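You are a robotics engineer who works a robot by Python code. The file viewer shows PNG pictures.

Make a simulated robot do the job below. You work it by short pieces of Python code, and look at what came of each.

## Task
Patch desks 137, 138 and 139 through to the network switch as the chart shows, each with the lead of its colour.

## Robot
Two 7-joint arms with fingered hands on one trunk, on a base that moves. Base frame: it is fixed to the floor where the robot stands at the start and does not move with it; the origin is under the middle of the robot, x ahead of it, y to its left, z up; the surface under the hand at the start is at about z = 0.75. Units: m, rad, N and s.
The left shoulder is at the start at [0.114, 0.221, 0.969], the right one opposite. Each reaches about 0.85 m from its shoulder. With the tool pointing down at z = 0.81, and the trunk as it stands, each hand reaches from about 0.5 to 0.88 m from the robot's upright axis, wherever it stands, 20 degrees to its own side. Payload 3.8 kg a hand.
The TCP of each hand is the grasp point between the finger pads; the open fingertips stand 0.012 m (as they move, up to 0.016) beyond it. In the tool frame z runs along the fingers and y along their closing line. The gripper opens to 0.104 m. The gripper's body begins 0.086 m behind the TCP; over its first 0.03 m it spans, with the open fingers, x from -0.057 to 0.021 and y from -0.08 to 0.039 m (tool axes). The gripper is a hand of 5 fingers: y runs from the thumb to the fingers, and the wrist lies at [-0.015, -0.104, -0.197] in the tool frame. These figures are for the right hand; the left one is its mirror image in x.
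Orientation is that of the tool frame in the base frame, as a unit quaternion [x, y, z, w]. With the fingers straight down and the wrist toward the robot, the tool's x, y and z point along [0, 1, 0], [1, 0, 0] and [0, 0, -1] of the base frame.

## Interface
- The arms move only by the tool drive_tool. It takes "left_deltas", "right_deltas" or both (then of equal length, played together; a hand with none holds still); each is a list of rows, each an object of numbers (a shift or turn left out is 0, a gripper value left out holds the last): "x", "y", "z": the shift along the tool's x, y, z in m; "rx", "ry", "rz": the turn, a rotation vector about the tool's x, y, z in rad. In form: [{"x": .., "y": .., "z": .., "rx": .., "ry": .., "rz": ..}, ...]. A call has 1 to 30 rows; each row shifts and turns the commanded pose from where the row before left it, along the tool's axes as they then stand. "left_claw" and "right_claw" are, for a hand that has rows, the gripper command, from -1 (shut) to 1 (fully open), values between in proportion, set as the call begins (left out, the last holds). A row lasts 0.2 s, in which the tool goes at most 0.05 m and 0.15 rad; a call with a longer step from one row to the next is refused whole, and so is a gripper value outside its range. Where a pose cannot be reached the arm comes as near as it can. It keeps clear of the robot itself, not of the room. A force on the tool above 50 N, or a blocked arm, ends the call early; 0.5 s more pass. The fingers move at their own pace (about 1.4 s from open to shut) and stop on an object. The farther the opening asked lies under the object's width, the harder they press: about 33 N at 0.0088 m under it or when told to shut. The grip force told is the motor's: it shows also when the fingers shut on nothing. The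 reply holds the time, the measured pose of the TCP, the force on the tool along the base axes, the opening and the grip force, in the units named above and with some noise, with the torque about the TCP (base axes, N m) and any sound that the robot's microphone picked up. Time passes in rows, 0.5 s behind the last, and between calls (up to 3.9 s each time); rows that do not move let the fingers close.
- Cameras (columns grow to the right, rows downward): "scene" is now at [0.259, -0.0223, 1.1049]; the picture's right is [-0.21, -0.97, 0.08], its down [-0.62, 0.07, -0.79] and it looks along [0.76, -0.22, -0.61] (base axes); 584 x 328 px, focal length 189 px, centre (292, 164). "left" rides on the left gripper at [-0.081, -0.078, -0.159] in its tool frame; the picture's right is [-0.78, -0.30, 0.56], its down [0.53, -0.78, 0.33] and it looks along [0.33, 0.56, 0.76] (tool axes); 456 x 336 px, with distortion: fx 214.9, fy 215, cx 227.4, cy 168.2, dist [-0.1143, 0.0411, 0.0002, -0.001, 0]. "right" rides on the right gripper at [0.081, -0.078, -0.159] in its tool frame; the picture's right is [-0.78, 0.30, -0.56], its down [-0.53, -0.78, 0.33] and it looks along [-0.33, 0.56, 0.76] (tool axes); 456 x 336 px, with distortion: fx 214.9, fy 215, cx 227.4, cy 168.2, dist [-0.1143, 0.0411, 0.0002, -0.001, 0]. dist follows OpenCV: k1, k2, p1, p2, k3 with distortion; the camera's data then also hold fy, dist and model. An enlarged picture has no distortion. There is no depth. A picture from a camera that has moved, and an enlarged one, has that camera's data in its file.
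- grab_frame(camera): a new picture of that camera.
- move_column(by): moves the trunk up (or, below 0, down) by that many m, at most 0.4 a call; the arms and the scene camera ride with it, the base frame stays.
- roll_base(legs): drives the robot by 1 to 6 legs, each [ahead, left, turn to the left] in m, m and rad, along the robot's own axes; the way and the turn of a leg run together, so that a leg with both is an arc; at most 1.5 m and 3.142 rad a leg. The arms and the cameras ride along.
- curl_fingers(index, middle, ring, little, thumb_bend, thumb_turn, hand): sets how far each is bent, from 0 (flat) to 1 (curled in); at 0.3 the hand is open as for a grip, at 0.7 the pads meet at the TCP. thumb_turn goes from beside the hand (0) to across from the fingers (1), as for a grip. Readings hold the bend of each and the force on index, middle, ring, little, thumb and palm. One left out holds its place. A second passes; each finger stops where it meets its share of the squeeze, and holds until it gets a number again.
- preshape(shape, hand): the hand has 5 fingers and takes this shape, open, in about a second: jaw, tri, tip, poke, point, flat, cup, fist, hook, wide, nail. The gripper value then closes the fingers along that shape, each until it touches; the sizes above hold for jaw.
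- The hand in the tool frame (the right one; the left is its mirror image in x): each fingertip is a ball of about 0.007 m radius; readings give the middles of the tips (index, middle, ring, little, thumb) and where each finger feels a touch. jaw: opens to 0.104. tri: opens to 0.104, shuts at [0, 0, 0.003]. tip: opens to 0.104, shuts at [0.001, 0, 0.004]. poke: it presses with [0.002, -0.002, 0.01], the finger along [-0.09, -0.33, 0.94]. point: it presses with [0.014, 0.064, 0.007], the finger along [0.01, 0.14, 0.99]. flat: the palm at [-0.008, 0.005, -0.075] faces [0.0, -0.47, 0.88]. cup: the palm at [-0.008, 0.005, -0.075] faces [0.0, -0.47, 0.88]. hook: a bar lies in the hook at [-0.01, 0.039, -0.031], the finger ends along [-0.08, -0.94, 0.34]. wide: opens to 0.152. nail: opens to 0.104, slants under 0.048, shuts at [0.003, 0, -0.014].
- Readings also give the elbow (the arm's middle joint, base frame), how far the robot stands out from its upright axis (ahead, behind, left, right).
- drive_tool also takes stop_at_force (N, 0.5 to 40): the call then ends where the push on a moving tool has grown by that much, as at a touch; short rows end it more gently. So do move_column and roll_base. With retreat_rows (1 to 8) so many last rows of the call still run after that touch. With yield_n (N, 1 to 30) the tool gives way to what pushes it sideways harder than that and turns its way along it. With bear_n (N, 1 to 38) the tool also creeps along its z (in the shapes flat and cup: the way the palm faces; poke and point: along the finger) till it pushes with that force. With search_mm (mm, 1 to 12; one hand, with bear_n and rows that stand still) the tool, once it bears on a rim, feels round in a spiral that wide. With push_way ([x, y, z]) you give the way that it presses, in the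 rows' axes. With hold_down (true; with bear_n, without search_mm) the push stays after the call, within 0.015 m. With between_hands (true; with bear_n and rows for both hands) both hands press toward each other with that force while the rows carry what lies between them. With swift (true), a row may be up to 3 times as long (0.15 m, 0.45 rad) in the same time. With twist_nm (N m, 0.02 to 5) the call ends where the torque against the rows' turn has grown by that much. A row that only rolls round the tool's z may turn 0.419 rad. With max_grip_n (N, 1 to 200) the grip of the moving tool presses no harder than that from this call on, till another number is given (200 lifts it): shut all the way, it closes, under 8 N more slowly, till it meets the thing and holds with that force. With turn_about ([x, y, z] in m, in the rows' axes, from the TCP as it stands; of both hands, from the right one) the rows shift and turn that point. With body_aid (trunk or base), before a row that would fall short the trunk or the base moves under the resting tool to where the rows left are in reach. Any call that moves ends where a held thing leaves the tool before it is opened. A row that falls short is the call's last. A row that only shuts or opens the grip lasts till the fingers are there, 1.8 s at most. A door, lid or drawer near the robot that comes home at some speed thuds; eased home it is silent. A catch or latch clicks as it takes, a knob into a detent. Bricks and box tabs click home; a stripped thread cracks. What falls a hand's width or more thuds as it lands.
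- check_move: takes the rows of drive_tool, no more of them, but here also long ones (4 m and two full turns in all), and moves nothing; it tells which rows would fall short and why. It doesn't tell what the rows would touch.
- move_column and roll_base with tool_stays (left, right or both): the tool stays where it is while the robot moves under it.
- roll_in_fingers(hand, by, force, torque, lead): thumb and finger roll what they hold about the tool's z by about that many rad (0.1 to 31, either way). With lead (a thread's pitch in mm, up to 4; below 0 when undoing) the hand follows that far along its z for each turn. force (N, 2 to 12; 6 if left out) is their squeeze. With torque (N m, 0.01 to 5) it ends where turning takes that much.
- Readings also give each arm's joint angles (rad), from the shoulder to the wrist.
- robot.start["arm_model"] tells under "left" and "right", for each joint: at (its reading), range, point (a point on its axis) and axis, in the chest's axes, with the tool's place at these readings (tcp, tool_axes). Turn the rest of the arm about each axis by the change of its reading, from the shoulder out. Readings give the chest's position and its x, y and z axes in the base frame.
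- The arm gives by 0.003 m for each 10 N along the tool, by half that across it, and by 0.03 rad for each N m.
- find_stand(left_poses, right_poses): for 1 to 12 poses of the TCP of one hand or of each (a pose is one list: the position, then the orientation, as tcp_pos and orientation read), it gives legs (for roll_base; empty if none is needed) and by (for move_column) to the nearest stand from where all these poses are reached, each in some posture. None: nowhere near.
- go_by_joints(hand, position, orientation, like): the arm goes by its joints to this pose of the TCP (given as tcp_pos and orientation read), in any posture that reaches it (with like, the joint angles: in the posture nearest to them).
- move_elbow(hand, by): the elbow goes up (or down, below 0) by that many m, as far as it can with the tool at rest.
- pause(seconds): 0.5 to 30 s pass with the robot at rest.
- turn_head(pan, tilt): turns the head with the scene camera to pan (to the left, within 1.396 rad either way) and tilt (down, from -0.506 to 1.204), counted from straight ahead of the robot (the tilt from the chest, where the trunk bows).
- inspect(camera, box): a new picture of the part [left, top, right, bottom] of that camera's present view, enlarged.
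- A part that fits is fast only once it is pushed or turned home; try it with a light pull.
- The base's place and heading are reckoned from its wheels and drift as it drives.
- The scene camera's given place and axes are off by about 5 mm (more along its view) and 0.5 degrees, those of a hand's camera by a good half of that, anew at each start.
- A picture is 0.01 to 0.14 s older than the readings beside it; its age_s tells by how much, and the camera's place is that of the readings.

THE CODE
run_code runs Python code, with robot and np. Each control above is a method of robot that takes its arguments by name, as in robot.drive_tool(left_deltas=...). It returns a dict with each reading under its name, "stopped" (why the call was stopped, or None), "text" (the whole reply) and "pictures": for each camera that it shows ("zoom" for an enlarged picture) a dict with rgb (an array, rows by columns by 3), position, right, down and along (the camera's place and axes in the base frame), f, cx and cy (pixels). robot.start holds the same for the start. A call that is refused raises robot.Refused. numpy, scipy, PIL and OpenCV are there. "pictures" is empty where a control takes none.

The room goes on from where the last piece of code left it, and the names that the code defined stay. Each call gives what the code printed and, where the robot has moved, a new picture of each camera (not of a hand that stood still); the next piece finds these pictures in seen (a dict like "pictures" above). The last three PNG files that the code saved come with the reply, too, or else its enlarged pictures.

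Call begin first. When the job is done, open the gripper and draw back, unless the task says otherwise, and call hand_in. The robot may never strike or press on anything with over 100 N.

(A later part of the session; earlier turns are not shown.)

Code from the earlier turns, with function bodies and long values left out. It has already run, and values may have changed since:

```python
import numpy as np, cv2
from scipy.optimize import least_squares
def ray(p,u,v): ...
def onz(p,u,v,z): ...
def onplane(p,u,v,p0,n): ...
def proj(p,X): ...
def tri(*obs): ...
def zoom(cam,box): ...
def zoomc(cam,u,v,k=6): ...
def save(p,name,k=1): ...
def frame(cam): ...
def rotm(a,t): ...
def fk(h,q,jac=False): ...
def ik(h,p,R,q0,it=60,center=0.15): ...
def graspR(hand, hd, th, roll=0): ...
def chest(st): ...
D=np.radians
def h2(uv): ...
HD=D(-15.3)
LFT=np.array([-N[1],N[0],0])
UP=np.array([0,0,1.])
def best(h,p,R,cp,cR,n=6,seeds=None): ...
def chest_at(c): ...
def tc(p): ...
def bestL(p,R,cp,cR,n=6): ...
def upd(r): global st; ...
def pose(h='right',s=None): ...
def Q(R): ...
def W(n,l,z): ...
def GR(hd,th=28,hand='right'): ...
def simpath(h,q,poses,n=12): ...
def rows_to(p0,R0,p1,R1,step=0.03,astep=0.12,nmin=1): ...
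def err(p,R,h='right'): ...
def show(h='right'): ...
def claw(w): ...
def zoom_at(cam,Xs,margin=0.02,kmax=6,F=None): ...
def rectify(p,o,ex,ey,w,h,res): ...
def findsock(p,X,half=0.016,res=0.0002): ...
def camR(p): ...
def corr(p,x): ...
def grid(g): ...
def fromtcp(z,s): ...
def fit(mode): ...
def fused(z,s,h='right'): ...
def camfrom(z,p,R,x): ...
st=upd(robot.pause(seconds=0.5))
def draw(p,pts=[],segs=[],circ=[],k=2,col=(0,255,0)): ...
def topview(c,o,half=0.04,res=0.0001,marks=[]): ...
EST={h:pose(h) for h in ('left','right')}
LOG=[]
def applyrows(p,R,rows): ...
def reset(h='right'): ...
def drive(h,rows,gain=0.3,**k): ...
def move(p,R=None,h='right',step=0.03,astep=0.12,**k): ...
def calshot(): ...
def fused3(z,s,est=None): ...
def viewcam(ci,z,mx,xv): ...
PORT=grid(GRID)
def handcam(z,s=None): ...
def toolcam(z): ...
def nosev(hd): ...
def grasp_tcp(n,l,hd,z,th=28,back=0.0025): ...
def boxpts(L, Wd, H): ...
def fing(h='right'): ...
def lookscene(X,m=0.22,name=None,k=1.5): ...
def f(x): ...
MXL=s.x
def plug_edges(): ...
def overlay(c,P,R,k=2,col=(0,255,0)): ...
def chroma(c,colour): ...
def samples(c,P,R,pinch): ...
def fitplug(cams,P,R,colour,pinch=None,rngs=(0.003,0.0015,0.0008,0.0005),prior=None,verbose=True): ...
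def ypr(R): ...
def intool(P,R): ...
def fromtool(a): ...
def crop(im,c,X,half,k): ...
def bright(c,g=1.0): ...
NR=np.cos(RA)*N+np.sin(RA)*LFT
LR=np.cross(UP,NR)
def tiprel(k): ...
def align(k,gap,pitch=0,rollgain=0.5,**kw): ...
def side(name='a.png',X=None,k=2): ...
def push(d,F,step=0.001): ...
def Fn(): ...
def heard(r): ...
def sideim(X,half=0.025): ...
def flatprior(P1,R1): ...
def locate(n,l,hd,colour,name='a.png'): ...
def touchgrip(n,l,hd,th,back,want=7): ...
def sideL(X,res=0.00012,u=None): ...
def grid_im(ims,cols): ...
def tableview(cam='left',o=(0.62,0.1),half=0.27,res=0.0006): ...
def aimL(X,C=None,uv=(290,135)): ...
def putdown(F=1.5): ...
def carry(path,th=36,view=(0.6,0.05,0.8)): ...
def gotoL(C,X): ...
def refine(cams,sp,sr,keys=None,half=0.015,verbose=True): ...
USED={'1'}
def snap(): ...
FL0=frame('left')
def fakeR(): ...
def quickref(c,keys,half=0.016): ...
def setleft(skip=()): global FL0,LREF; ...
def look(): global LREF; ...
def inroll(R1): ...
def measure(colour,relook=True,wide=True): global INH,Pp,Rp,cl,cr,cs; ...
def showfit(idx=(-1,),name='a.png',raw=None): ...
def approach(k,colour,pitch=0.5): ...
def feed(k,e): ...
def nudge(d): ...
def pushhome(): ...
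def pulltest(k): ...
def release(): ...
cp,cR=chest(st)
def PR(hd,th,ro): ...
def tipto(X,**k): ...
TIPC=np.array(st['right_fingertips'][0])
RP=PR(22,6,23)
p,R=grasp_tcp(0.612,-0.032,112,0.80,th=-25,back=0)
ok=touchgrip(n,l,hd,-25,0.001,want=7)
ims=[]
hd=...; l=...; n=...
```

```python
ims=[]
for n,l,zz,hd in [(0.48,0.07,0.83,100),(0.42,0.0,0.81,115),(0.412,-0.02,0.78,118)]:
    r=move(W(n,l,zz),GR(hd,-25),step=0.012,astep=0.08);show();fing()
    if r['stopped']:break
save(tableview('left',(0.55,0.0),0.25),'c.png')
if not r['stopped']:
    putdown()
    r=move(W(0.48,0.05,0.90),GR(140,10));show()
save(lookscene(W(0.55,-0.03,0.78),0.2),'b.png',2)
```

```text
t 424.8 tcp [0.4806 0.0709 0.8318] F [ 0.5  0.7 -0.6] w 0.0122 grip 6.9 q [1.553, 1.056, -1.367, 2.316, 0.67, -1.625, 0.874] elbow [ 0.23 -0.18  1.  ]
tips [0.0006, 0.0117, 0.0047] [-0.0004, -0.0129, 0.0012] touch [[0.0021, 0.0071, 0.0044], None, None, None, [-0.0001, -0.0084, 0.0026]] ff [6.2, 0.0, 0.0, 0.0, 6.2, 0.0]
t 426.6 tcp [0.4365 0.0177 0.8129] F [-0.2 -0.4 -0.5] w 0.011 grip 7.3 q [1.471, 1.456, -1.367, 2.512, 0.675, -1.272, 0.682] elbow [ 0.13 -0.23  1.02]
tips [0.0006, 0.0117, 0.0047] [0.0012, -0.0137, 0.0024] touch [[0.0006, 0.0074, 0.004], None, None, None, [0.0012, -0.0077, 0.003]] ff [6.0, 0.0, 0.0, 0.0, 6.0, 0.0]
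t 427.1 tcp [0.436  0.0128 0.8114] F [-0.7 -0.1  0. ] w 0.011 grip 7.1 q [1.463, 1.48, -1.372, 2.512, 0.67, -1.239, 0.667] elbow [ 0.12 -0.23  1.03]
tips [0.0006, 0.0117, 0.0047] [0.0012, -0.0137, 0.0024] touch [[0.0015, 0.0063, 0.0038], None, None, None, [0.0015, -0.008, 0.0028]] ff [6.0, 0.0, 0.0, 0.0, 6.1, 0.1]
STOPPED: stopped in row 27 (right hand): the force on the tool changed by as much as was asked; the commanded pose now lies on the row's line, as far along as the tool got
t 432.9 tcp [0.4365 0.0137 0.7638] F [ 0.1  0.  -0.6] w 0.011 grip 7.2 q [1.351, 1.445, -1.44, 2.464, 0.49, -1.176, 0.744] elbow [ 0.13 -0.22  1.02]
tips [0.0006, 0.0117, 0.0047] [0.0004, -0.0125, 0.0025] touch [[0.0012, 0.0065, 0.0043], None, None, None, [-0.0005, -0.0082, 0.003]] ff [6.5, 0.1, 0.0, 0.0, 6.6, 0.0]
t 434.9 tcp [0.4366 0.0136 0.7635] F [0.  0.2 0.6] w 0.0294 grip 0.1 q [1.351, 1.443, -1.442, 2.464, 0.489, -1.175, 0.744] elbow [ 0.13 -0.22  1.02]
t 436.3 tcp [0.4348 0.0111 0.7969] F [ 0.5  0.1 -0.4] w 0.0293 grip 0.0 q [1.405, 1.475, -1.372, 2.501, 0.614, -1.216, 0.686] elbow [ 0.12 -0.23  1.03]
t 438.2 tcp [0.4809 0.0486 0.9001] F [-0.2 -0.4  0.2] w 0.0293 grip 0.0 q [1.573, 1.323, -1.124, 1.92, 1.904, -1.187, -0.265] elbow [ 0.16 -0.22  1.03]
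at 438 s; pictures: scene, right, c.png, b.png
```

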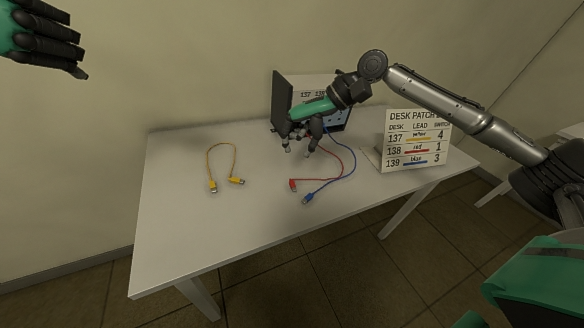

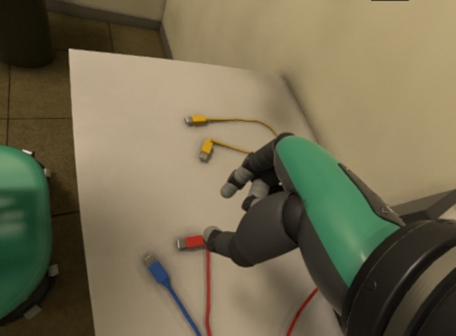

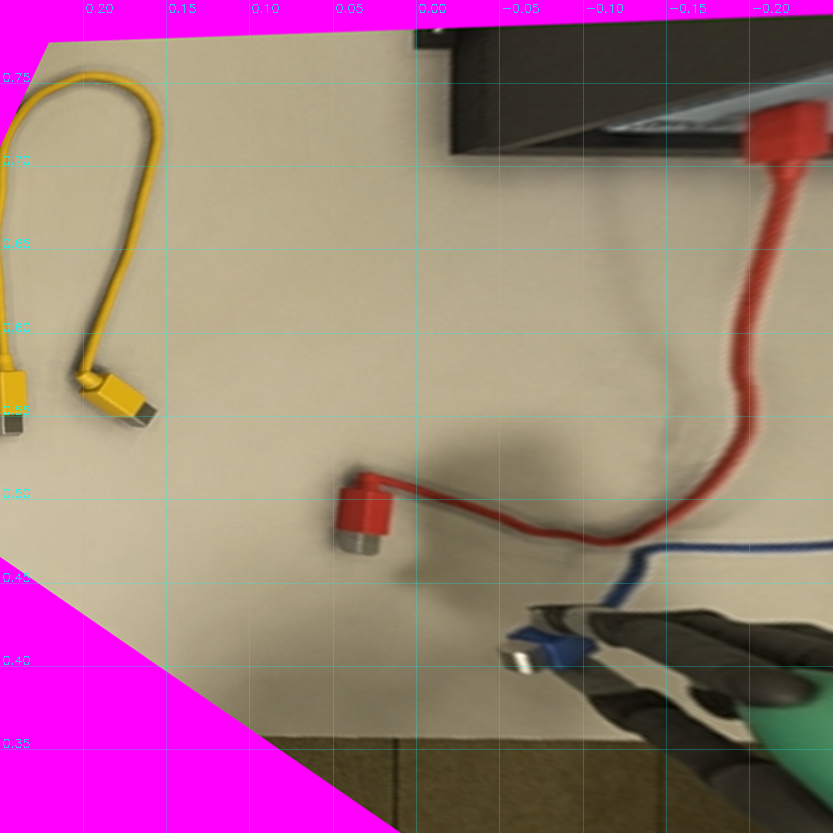

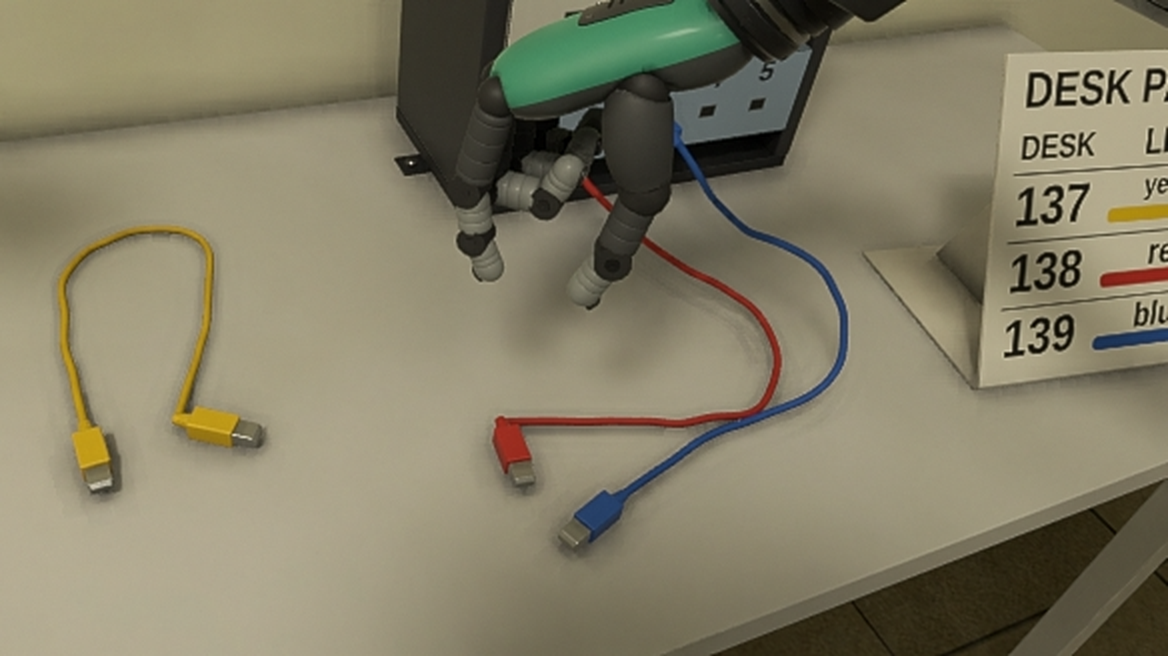

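```python
pL,RL=aimL(W(0.69,-0.17,0.85),W(0.57,0.56,1.08),uv=(300,110));print(tc(pL))
r=move(pL,RL,h='left');show('left')
upd(robot.pause(seconds=0.5));SKIP=['2','4'];setleft(SKIP)
save(bright(zoom_at('left',[PORT['4']-0.02*NR],0.05)),'b.png',2)
cp,cR=chest(st)
for hdg,th in [(181,34),(181,28),(170,34),(165,34)]:
    p,R=grasp_tcp(0.563,0.248,hdg,0.76,th=th)
    q,e,m,pts=ik('right',cR.T@(p-cp),cR.T@R,st['right_joint angles'],center=0.05);print(hdg,th,round(e,4),round(m,2),q.round(2))
```

```text
[0.6388 0.3816 1.117 ]
t 439.4 tcp [0.6376 0.3809 1.1209] F [ 0.6 -0.   0.2] w 0.096 grip 0.0 q [1.614, 0.688, -0.724, 1.332, -0.984, 1.239, 0.82] elbow [0.3  0.67 1.01]
  too few sockets
Traceback (most recent call last):
  File "code84", line 4, in <module>
    upd(robot.pause(seconds=0.5));SKIP=['2','4'];setleft(SKIP)
                                                 ~~~~~~~^^^^^^
  File "code69", line 20, in setleft
    x=refine([z],0.0015,0.004,keys=[k for k in PORT if k not in skip],half=0.022);LREF=corr(z,x)
                                                                                       ~~~~^^^^^
  File "code21", line 4, in corr
    R=camR(p);q=dict(p);q['position']=p['position']+R@x[:3];R=R@Rot.from_rotvec(x[3:6]).as_matrix()
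                                                      ~^^^^
TypeError: 'NoneType' object is not subscriptable
at 440 s; pictures: scene, left, 716_zoom.png
```

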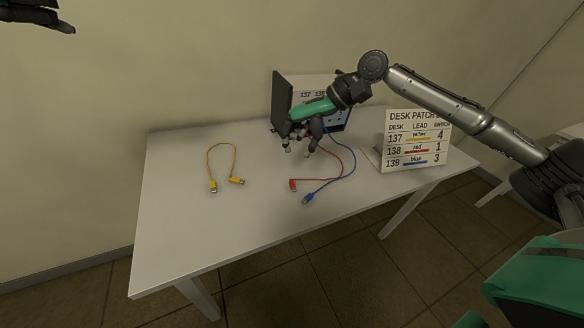

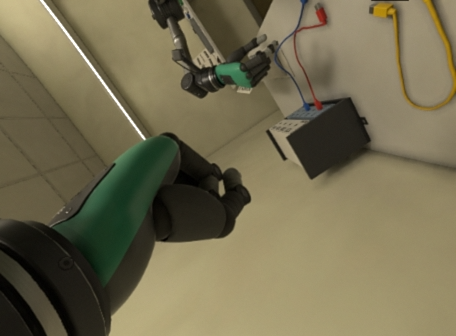

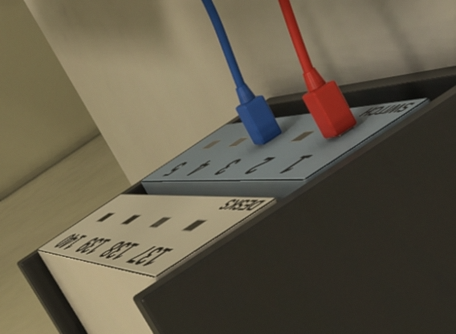

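```python
def coarse(c,keys):
    res=0.0005;o=W(0.703,-0.17,0.86);im=rectify(c,o,-LR,-UP,760,400,res)
    g=im.astype(np.float32).mean(2)
    inner=cv2.blur(g,(24,16));outer=(cv2.blur(g,(52,34))*52*34-inner*24*16)/(52*34-24*16);resp=(outer-inner)/outer
    px=[(379.5-(PORT[k]-o)@LR/res,199.5-(PORT[k][2]-o[2])/res) for k in keys]
    bs=max((sum(min(resp[int(round(v+dv)),int(round(u+du))],0.3) for u,v in px),du,dv) for du in range(-70,71,2) for dv in range(-26,27,1))
    print('  coarse',bs)
    X=np.array([PORT[k] for k in keys]);U=proj(c,X-LR*bs[1]*res-UP*bs[2]*res)
    s=least_squares(lambda x:np.r_[((proj(corr(c,x),X)-U)/1.0).ravel(),x[:3]/0.002,x[3:]/0.004],np.zeros(6),x_scale=0.001)
    return corr(c,s.x),im
def setleft(skip=()):
    global LREF,FL0
    FL0=frame('left');z=corr(zoom_at('left',list(PORT.values()),0.015,F=FL0),MXL)
    keys=[k for k in PORT if k not in skip and k not in USED]
    z,im=coarse(z,keys)
    x=refine([z],0.0015,0.004,keys=keys,half=0.018);LREF=corr(z,x) if x is not None else z
    im=rectify(LREF,W(0.703,-0.17,0.86),-LR,-UP,760,400,0.0005).copy()
    for k in PORT:cv2.circle(im,(int(379.5-(PORT[k]-W(0.703,-0.17,0.86))@LR/0.0005),int(199.5-(PORT[k][2]-0.86)/0.0005)),2,(0,255,0),-1)
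    return im
SKIP=[]
save(setleft(['4']),'a.png',1.5)
cp,cR=chest(st)
for hdg,th in [(181,34),(181,28),(170,34),(165,34)]:
    p,R=grasp_tcp(0.563,0.248,hdg,0.76,th=th)
    q,e,m,pts=ik('right',cR.T@(p-cp),cR.T@R,st['right_joint angles'],center=0.05);print(hdg,th,round(e,4),round(m,2),q.round(2))
```

```text
coarse (np.float32(1.6517365), 34, 13)
  sockets ['137', '138', '139', '140', '2', '5'] px [0.1 0.2 0.  0.  0.1 0.1] [-1.2 -1.3  1.9  0.4  2.8  1.9]
181 34 0.0261 0.29 [ 1.58  0.09 -1.27  0.44  2.01 -1.72 -1.04]
181 28 0.0014 0.16 [ 1.62 -0.04 -1.15  0.19  1.85 -1.71 -1.2 ]
170 34 0.0 0.37 [ 1.55  0.1  -1.16  0.4   1.94 -1.63 -0.94]
165 34 0.0 0.47 [ 1.49  0.22 -1.13  0.64  1.93 -1.54 -0.79]
at 440 s; pictures: a.png
```

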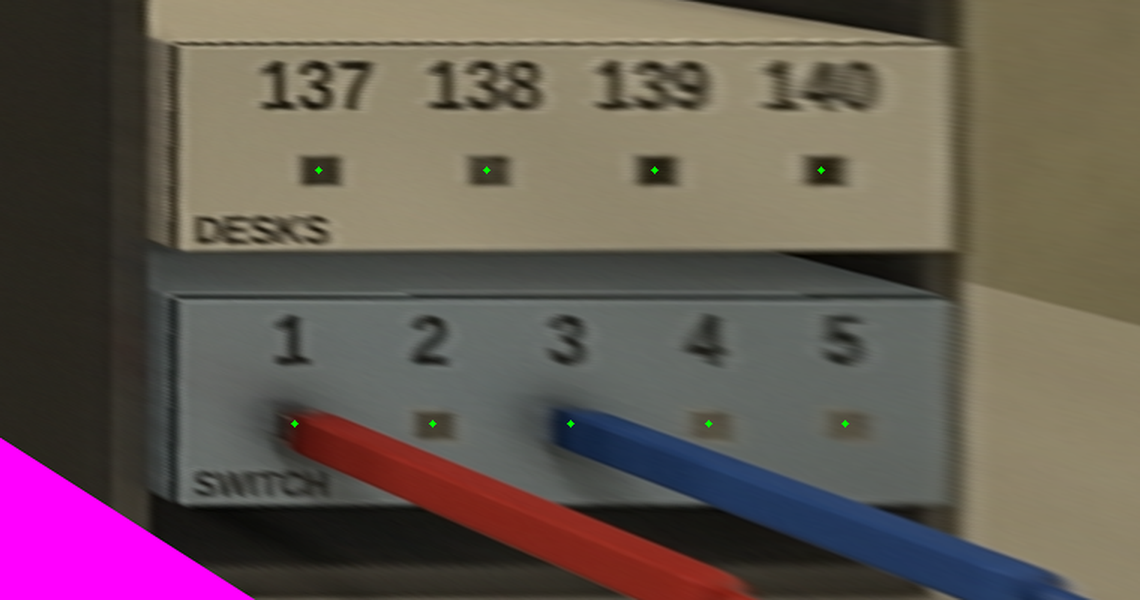

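```python
r=move(W(0.54,0.17,0.90),GR(160,25))
r=upd(robot.move_column(by=-0.035));reset();reset('left')
r=move(EST['left'][0]+UP*0.03,h='left')
p,R=grasp_tcp(0.563,0.248,180,0.785,th=34);r=move(p,R,step=0.015);show();print(LOG[-1])
n,l,hd=locate(0.563,0.248,181,'yellow','a.png')
save(setleft(['4']),'b.png')
```

```text
t 445.9 tcp [0.5687 0.2483 0.7885] F [ 1.  -0.9 -0.4] w 0.0293 grip 0.0 q [1.635, 0.061, -0.841, 0.49, 1.66, -1.862, -0.906] elbow [0.37 0.07 0.94]
(array([ 1.2873, -0.5241,  0.5984]), array([ 0.342 ,  0.0644, -0.0651]))
  fit n [73] med px 0.14
  located [0.5638 0.2506 0.7555] [-177.3    0.    -0. ]
  coarse (np.float32(1.1249697), 36, 8)
  sockets ['138', '139', '140'] px [0.1 0.  0.2] [-2.  -0.1  0.8 -1.7 -0.2  0.3]
at 446 s; pictures: scene, right, left, a.png, b.png
```

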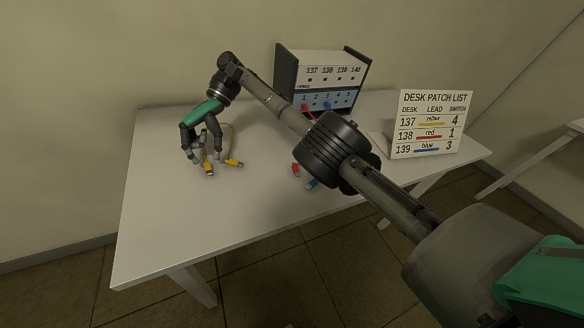

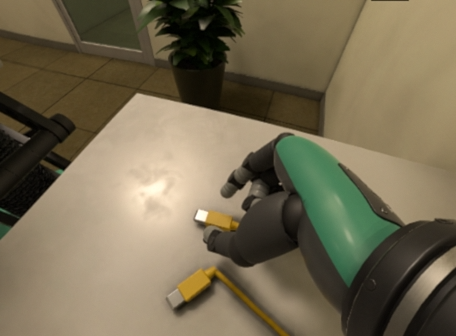

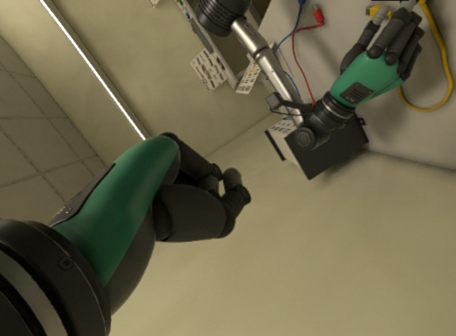

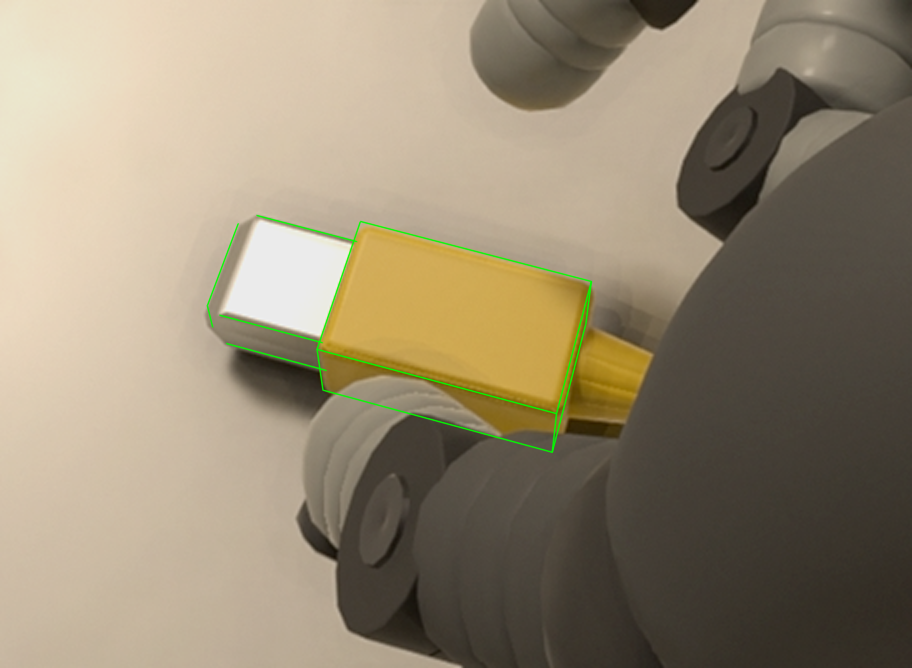

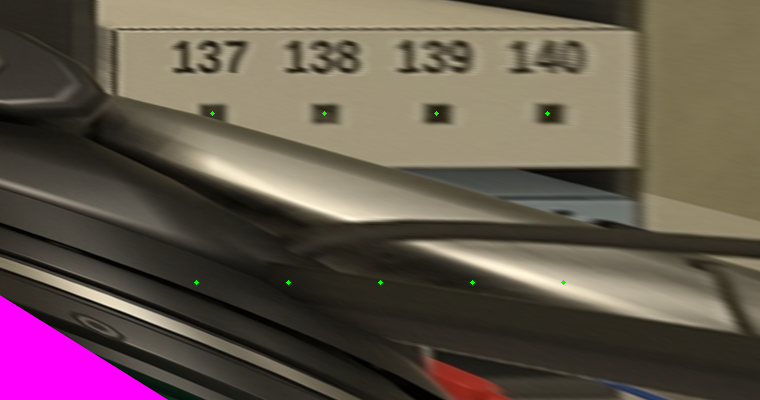

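```python
def through(path,th,step=0.02,astep=0.11):
    p0,R0=EST['right'];rows=[]
    for n,l,zz,hd in path:
        p1,R1=W(n,l,zz),GR(hd,th);rows+=rows_to(p0,R0,p1,R1,step,astep);p0,R0=p1,R1
    while rows:
        r=drive('right',rows[:30]);rows=rows[30:]
        if r['stopped']:break
    show();fing();return r
hd=hd%360
ok=touchgrip(n,l,hd,35,0.002,want=9);print(ok)
if ok:
    INH=intool(W(n,l,0.7558),rotm([0,0,1],HD+D(hd)));INH[0][1]=-0.002
    r=move(EST['right'][0]+UP*0.015,step=0.005)
    r=through([(0.575,0.22,0.86,145),(0.61,0.15,0.91,90),(0.62,0.04,0.93,38)],35)
    ims=[lookscene(W(0.58,0.0,0.8),0.2)['rgb']]
    if not r['stopped']:
        r=through([(0.62,-0.09,0.92,10),(0.635,-0.2,0.875,0),(0.645,-0.214,0.835,0)],35)
        ims.append(lookscene(W(0.58,-0.05,0.8),0.2)['rgb'])
    if not r['stopped']:
        INH=(INH[0],INH[1]@rotm([0,1,0],D(-8)));SKIP=[]
        measure('yellow');print(tiprel('4'));showfit(raw='b.png')
    save(grid_im(ims,2),'c.png')
```

```text
STOPPED: stopped in row 9 (right hand): the force on the tool changed by as much as was asked; the commanded pose now lies on the row's line, as far along as the tool got
t 450.0 tcp [0.5651 0.25   0.7622] F [-0.1  0.5 -0.2] w 0.0291 grip 0.1 q [1.71, -0.052, -0.995, 0.204, 1.745, -1.861, -1.084] elbow [0.37 0.1  0.96]
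   touch None
t 452.4 tcp [0.5651 0.2499 0.7622] F [-0.1 -0.   0.6] w 0.0087 grip 9.2 q [1.71, -0.052, -0.995, 0.204, 1.745, -1.861, -1.084] elbow [0.37 0.1  0.96]
tips [0.0008, 0.0112, 0.0038] [0.0001, -0.0141, 0.0026] touch [[0.0009, 0.0067, 0.0044], None, None, None, [-0.0001, -0.0078, 0.0027]] ff [8.6, 0.1, 0.1, 0.1, 8.6, 0.0]
True
t 459.4 tcp [0.619  0.0409 0.9278] F [ 0.1 -0.2  0.2] w 0.0087 grip 8.8 q [1.489, 1.0, -0.834, 2.012, 0.752, -1.588, 1.857] elbow [ 0.26 -0.17  0.94]
tips [0.0008, 0.0112, 0.0038] [0.0001, -0.0141, 0.0026] touch [[0.0013, 0.0074, 0.004], None, None, None, [-0.0004, -0.0084, 0.0025]] ff [8.8, 0.0, 0.1, 0.0, 8.9, 0.0]
t 463.4 tcp [ 0.6468 -0.2119  0.8354] F [-1.   0.8 -0.6] w 0.0088 grip 8.9 q [1.306, 1.159, -0.848, 1.627, 0.536, -1.475, 2.112] elbow [ 0.21 -0.2   0.94]
tips [0.0008, 0.0112, 0.0038] [0.0014, -0.0144, 0.0031] touch [[0.0008, 0.007, 0.0043], None, None, None, [0.0015, -0.008, 0.0029]] ff [8.5, 0.0, 0.0, 0.0, 8.9, 0.1]
   [('137', 0.1), ('138', 0.2), ('139', 0.1), ('140', 0.2), ('2', 0.3), array([-0.1, -0.3,  1.7,  0.1,  0.4,  0.1])]
  fit n [79, 60] med px 0.22
  t 463.4 hd/up/roll [-3.1  3.2  1.4] inroll 1.2 in tool [-0.001  -0.002   0.0047] w 0.0088 grip 8.9
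[-29.5148   3.2448  13.8022]
at 465 s; pictures: scene, right, a.png, b.png, c.png
```

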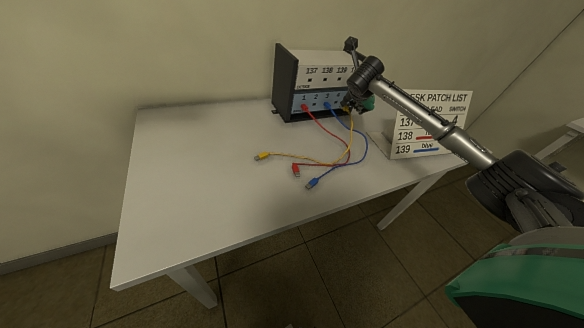

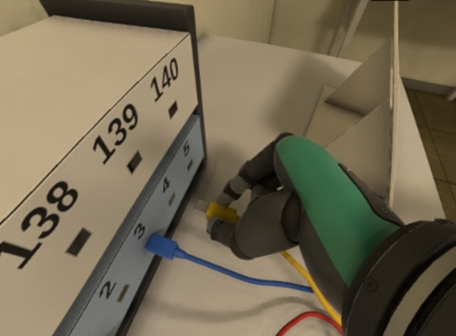

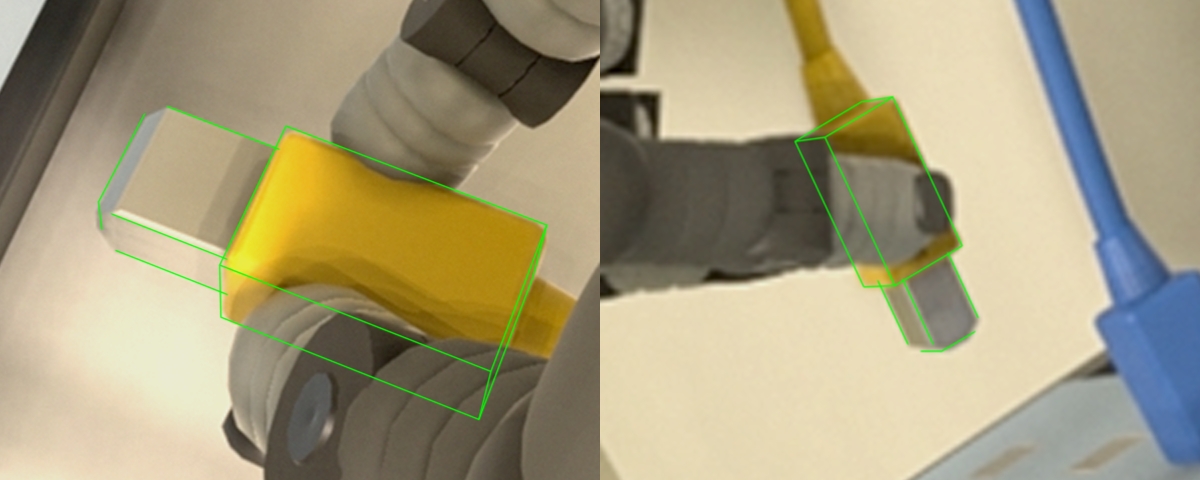

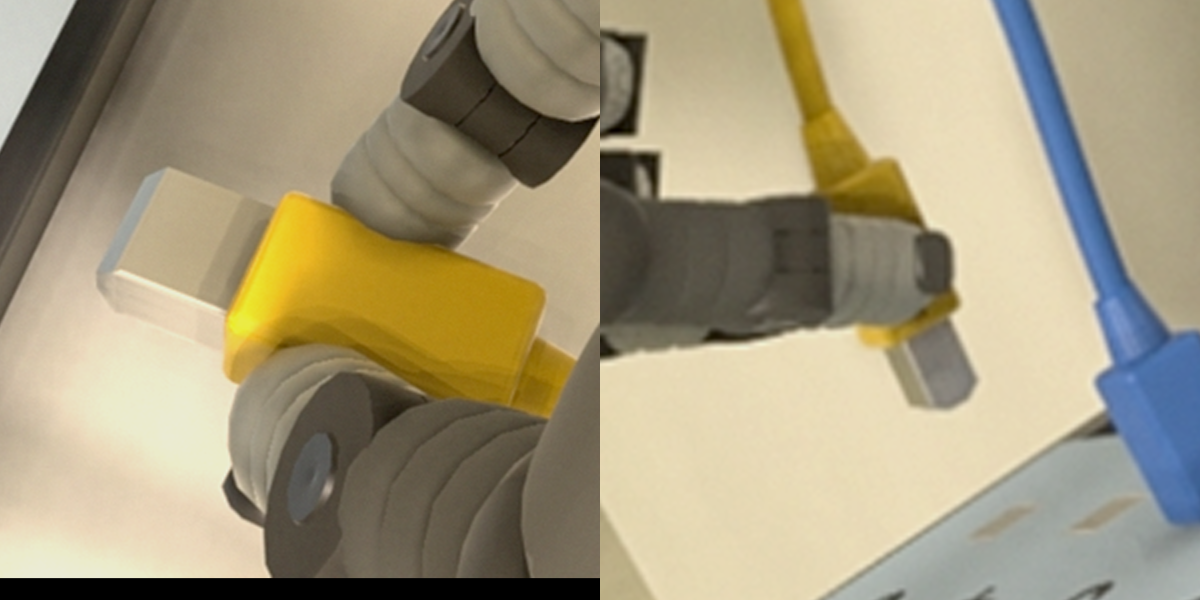

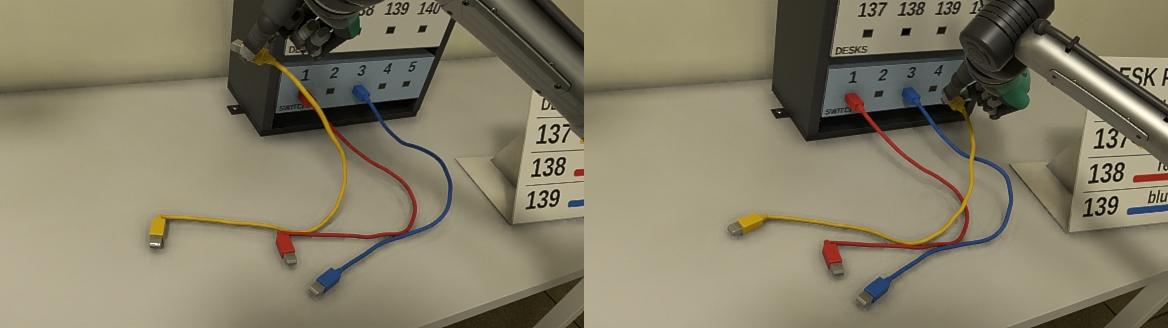

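```python
align('4',0.014,pitch=0.5,rollgain=0.8);measure('yellow',wide=False);print(tiprel('4'))
e=approach('4','yellow')
if max(abs(e[1]),abs(e[2]))<1.5:r=feed('4',e)
showfit((-1,));save(sideim(PORT['4']-0.015*NR),'b.png',1.5);save(bright(snap()),'c.png',2)
```

```text
tilt 32.2
   [('137', 0.2), ('138', 0.2), ('139', 0.1), ('140', 0.1), ('2', 0.3), array([-0.1, -0.2,  1.2,  0.2,  0.4, -0. ])]
  fit n [78, 51] med px 0.28
  t 470.7 hd/up/roll [-0.4 -1.1 -0.8] inroll 0.2 in tool [-0.0018 -0.0024  0.0044] w 0.0077 grip 9.3
[-15.2457   0.5786  -0.8381]
tilt 33.8
   [('137', 0.2), ('138', 0.3), ('139', 0.1), ('140', 0.0), ('2', 0.1), array([-0. ,  0. ,  0.4,  0.1,  0.3,  0.2])]
  fit n [75, 61] med px 0.24
  t 472.7 hd/up/roll [-0.7  0.6 -0.1] inroll 0.3 in tool [-0.002  -0.0018  0.005 ] w 0.0077 grip 8.8
[-4.8903 -0.8078 -0.2579]
tilt 33.7
   [('137', 0.2), ('138', 0.2), ('139', 0.0), ('140', 0.0), ('2', 0.0), array([-0. ,  0. ,  0. ,  0.1,  0.1,  0. ])]
  fit n [75, 49] med px 0.29
  t 474.5 hd/up/roll [0.8 0.2 1.4] inroll 1.9 in tool [-0.0022 -0.0015  0.0048] w 0.009 grip 9.1
[-3.2877 -0.0397 -0.1725]
STOPPED: stopped in row 11 (right hand): the force on the tool changed by as much as was asked; the commanded pose now lies on the row's line, as far along as the tool got
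t 478.7 tcp [ 0.6807 -0.2186  0.8245] F [-1.8 -0.6 -0.1] w 0.009 grip 9.1 q [1.382, 1.059, -0.902, 1.452, 0.508, -1.401, 2.021] elbow [ 0.24 -0.18  0.93]
tips [0.0005, 0.0111, 0.0038] [0.0007, -0.0138, 0.0012] touch [[0.0015, 0.0047, 0.0043], None, None, None, [-0.0002, -0.0087, 0.003]] ff [9.5, 0.1, 0.0, 0.0, 9.0, 0.1]
[]
at 479 s; pictures: scene, right, a.png, b.png, c.png
```

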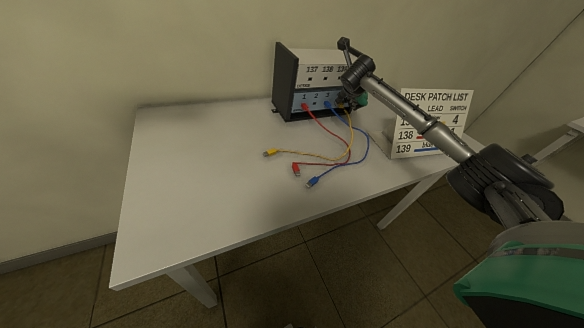

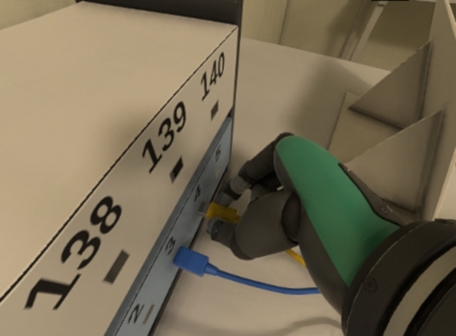

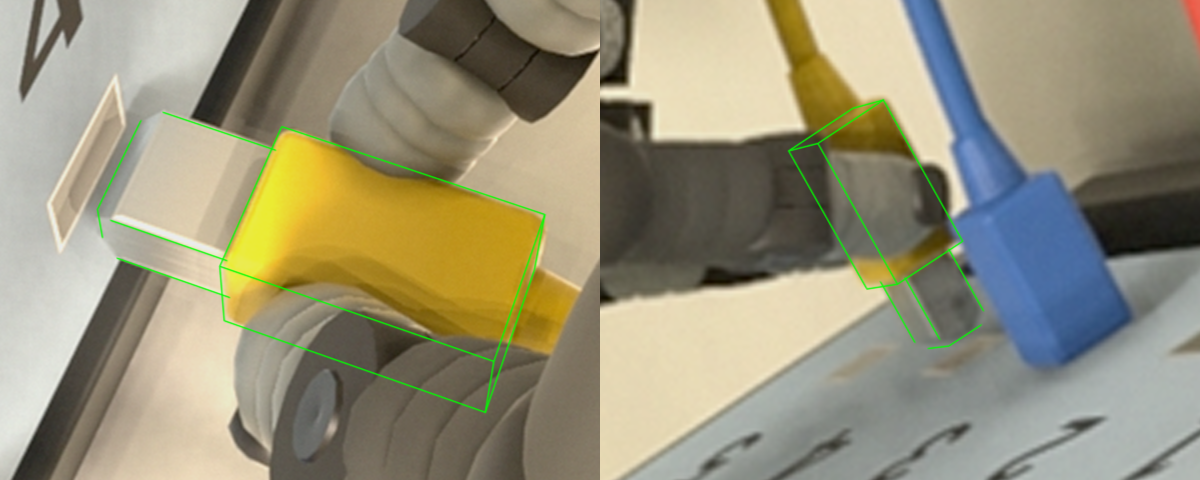

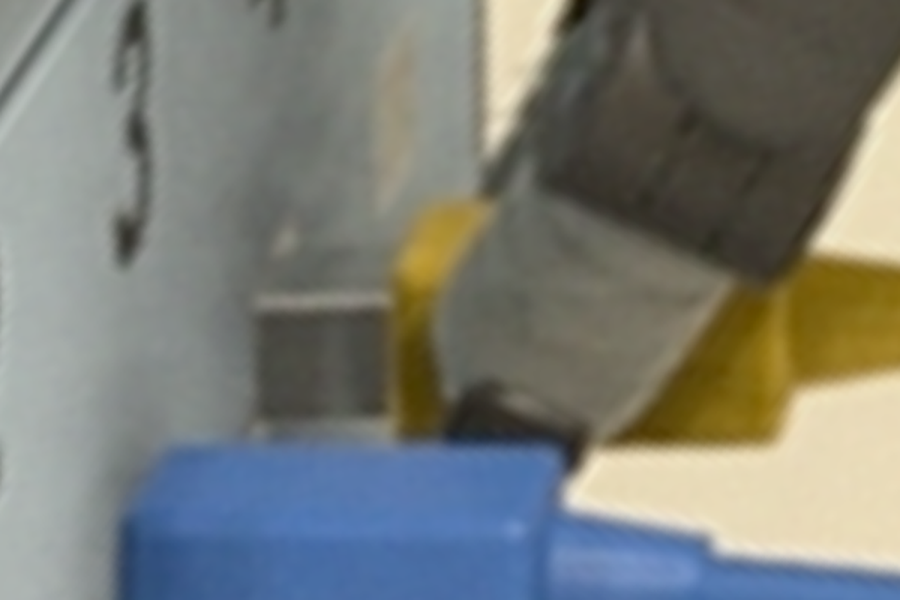

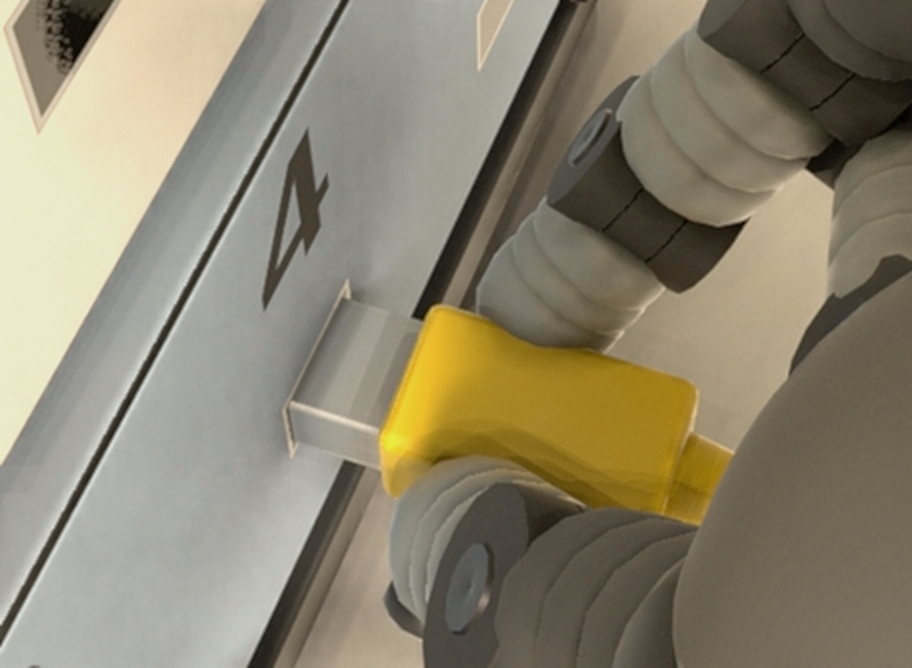

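```python
for i in range(3):
    r=nudge(0.0025)
    if Fn()<-7:break
ims=[bright(snap())['rgb']]
nudge(-0.0005*abs(Fn()))
r=drive('right',[{}]*4,claw=claw(0.023));show()
r=move(EST['right'][0]-NR*0.0045-UP*0.0015,step=0.003)
ims.append(bright(snap())['rgb'])
r=drive('right',[{}]*6,claw=-1,max_grip_n=20);show();fing()
ims.append(bright(snap())['rgb'])
save(grid_im(ims,3),'a.png');save(sideim(PORT['4']-0.015*NR),'b.png',1.5)
```

```text
F -3.9 [ 0.6836 -0.2181  0.8255] [0.0007, -0.0138, 0.0012] 8.9 []
  F -6.4 [ 0.6862 -0.2194  0.8248] [-0.0009, -0.0142, 0.0026] 8.9 []
  F -8.2 [ 0.6863 -0.2191  0.824 ] [-0.0009, -0.0142, 0.0026] 9.6 []
  F -1.9 [ 0.685  -0.2182  0.8241] [0.0005, -0.0137, 0.0028] 8.9 []
t 485.5 tcp [ 0.6854 -0.2181  0.824 ] F [-0.  -0.6 -0.4] w 0.0209 grip 0.1 q [1.388, 1.042, -0.899, 1.433, 0.501, -1.401, 2.012] elbow [ 0.24 -0.18  0.93]
t 488.2 tcp [ 0.6811 -0.2177  0.8236] F [ 0.1 -0.2  0.1] w 0.0093 grip 19.8 q [1.375, 1.056, -0.897, 1.454, 0.504, -1.403, 2.023] elbow [ 0.23 -0.18  0.93]
tips [0.001, 0.0096, 0.0038] [0.0004, -0.0135, 0.0022] touch [[0.0006, 0.0068, 0.004], None, None, None, [-0.0001, -0.0094, 0.002]] ff [18.5, 0.0, 0.0, 0.1, 18.6, 0.0]
at 488 s; pictures: scene, a.png, b.png
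```

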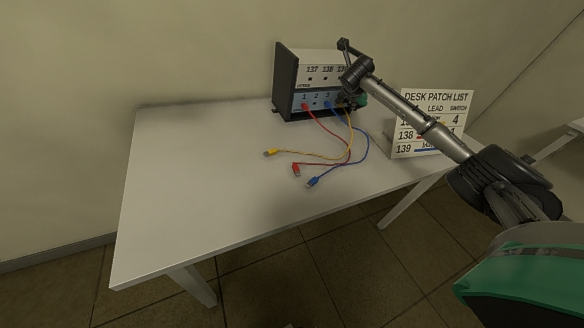

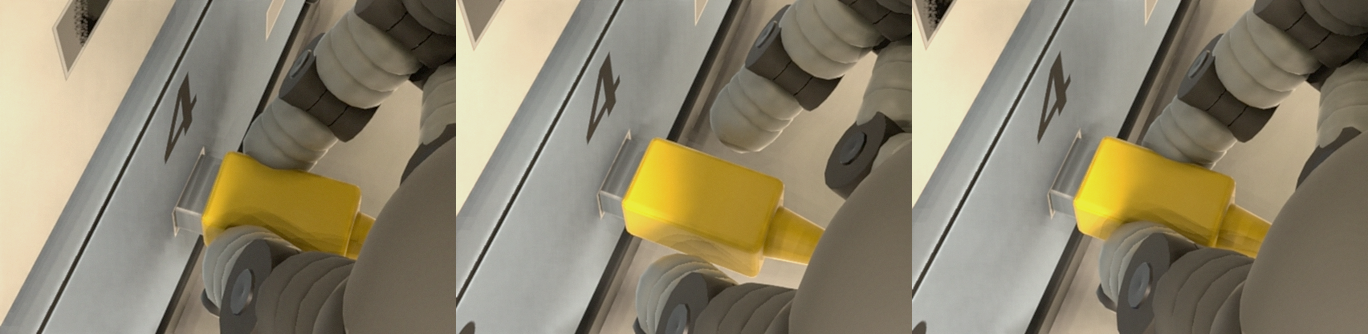

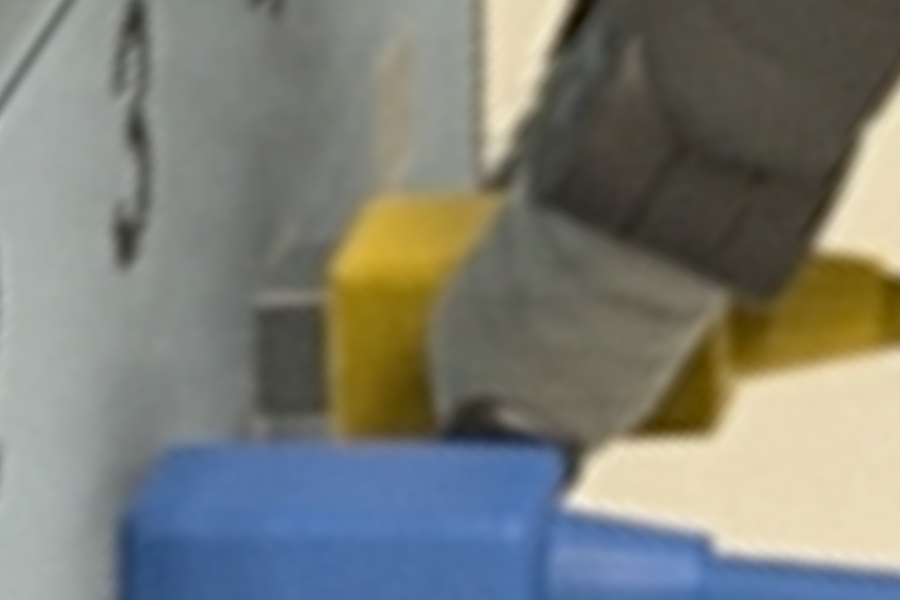

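```python
got=pushhome();print(got)
ims=[bright(snap())['rgb']]
if got:
    nudge(0.001);pulltest('4')
ims.append(bright(snap())['rgb']);save(grid_im(ims,2),'a.png',1.4)
```

```text
F -4.4 [ 0.6826 -0.218   0.8234] [0.0004, -0.0135, 0.0022] 20.0 []
  F -11.3 [ 0.6834 -0.2182  0.824 ] [-0.0019, -0.0129, 0.0018] 20.1 []
  F -13.1 [ 0.6838 -0.2189  0.8231] [-0.001, -0.0138, 0.0023] 19.9 []
  F -16.4 [ 0.6836 -0.2189  0.8227] [-0.001, -0.0138, 0.0023] 20.4 []
  F -17.4 [ 0.6839 -0.2187  0.8227] [-0.001, -0.0138, 0.0023] 19.6 []
  F -17.2 [ 0.6877 -0.2197  0.8225] [-0.0002, -0.0128, 0.0018] 19.6 ['heard: snap']
True
  F -16.2 [ 0.6895 -0.2174  0.823 ] [-0.0024, -0.013, 0.0018] 19.8 []
  F -11.5 [ 0.689  -0.2176  0.8231] [-0.0024, -0.013, 0.0018] 19.8 []
  F -5.5 [ 0.6879 -0.2173  0.8223] [-0.0007, -0.0129, 0.0029] 20.4 []
  F -1.4 [ 0.6874 -0.2174  0.8222] [0.0001, -0.0138, 0.0015] 20.5 []
  F -0.1 [ 0.6873 -0.217   0.8224] [0.0008, -0.0127, 0.0019] 20.0 []
  F 3.3 [ 0.6866 -0.2185  0.821 ] [0.0008, -0.0127, 0.0019] 19.5 []
  F -1.6 [ 0.6871 -0.2171  0.8213] [-0.0011, -0.0134, 0.0021] 20.2 []
at 501 s; pictures: scene, right, b.png, a.png
```

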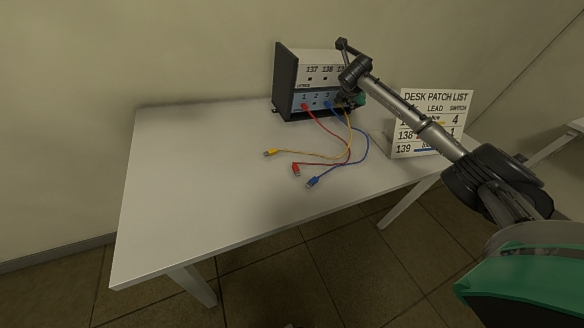

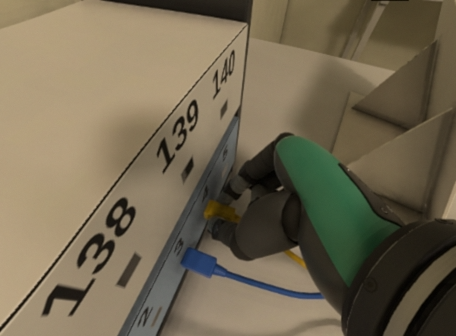

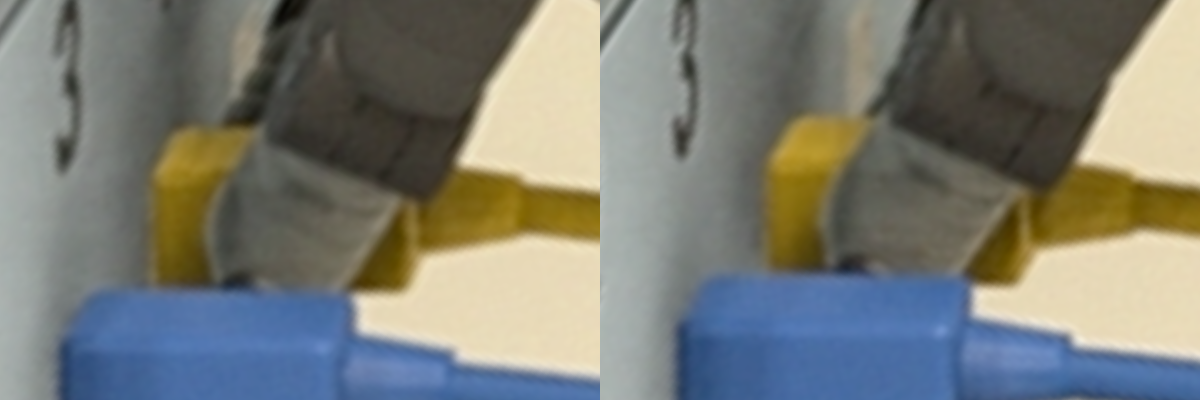

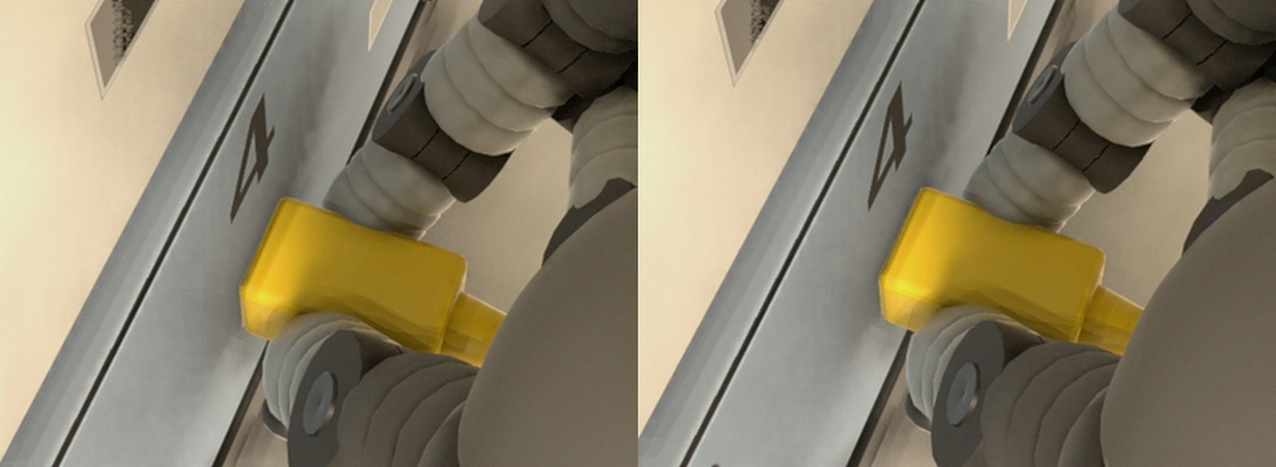

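```python
def release(w=0.025):
    r=drive('right',[{}]*5,claw=claw(w));show();reset()
    r=move(EST['right'][0]+UP*0.03-NR*0.014,step=0.008);show()
release();USED.add('4')
r=move(W(0.655,-0.15,0.875),GR(0,33))
Rg=GR(-0.6,33);pg=PORT['1']-NR*0.0165+UP*0.0005-Rg@np.array([0,-0.0015,0.003])
r=move(pg+UP*0.035-NR*0.012,Rg,step=0.015,claw=claw(0.028));show()
upd(robot.pause(seconds=0.5))
z=zoom_at('right',[PORT['1']-NR*0.012],0.028);save(bright(z),'a.png',2)
save(sideim(PORT['1']-0.015*NR),'b.png',1.5)
save(lookscene(W(0.56,-0.05,0.79),0.18),'c.png',2)
```

```text
t 503.2 tcp [ 0.6873 -0.2178  0.8224] F [-0.2  0.9 -0.9] w 0.0251 grip 0.0 q [1.382, 1.026, -0.89, 1.415, 0.49, -1.396, 2.005] elbow [ 0.24 -0.18  0.93]
t 504.7 tcp [ 0.6746 -0.2169  0.8518] F [-1.   0.7  1. ] w 0.0251 grip 0.0 q [1.398, 1.07, -0.857, 1.487, 0.522, -1.459, 1.983] elbow [ 0.23 -0.18  0.94]
t 507.2 tcp [ 0.6729 -0.0811  0.8536] F [ 0.2 -1.3 -0.6] w 0.0275 grip 0.1 q [1.466, 0.845, -0.946, 1.616, 0.422, -1.784, 2.187] elbow [ 0.28 -0.14  0.93]
at 508 s; pictures: scene, right, a.png, b.png, c.png
```

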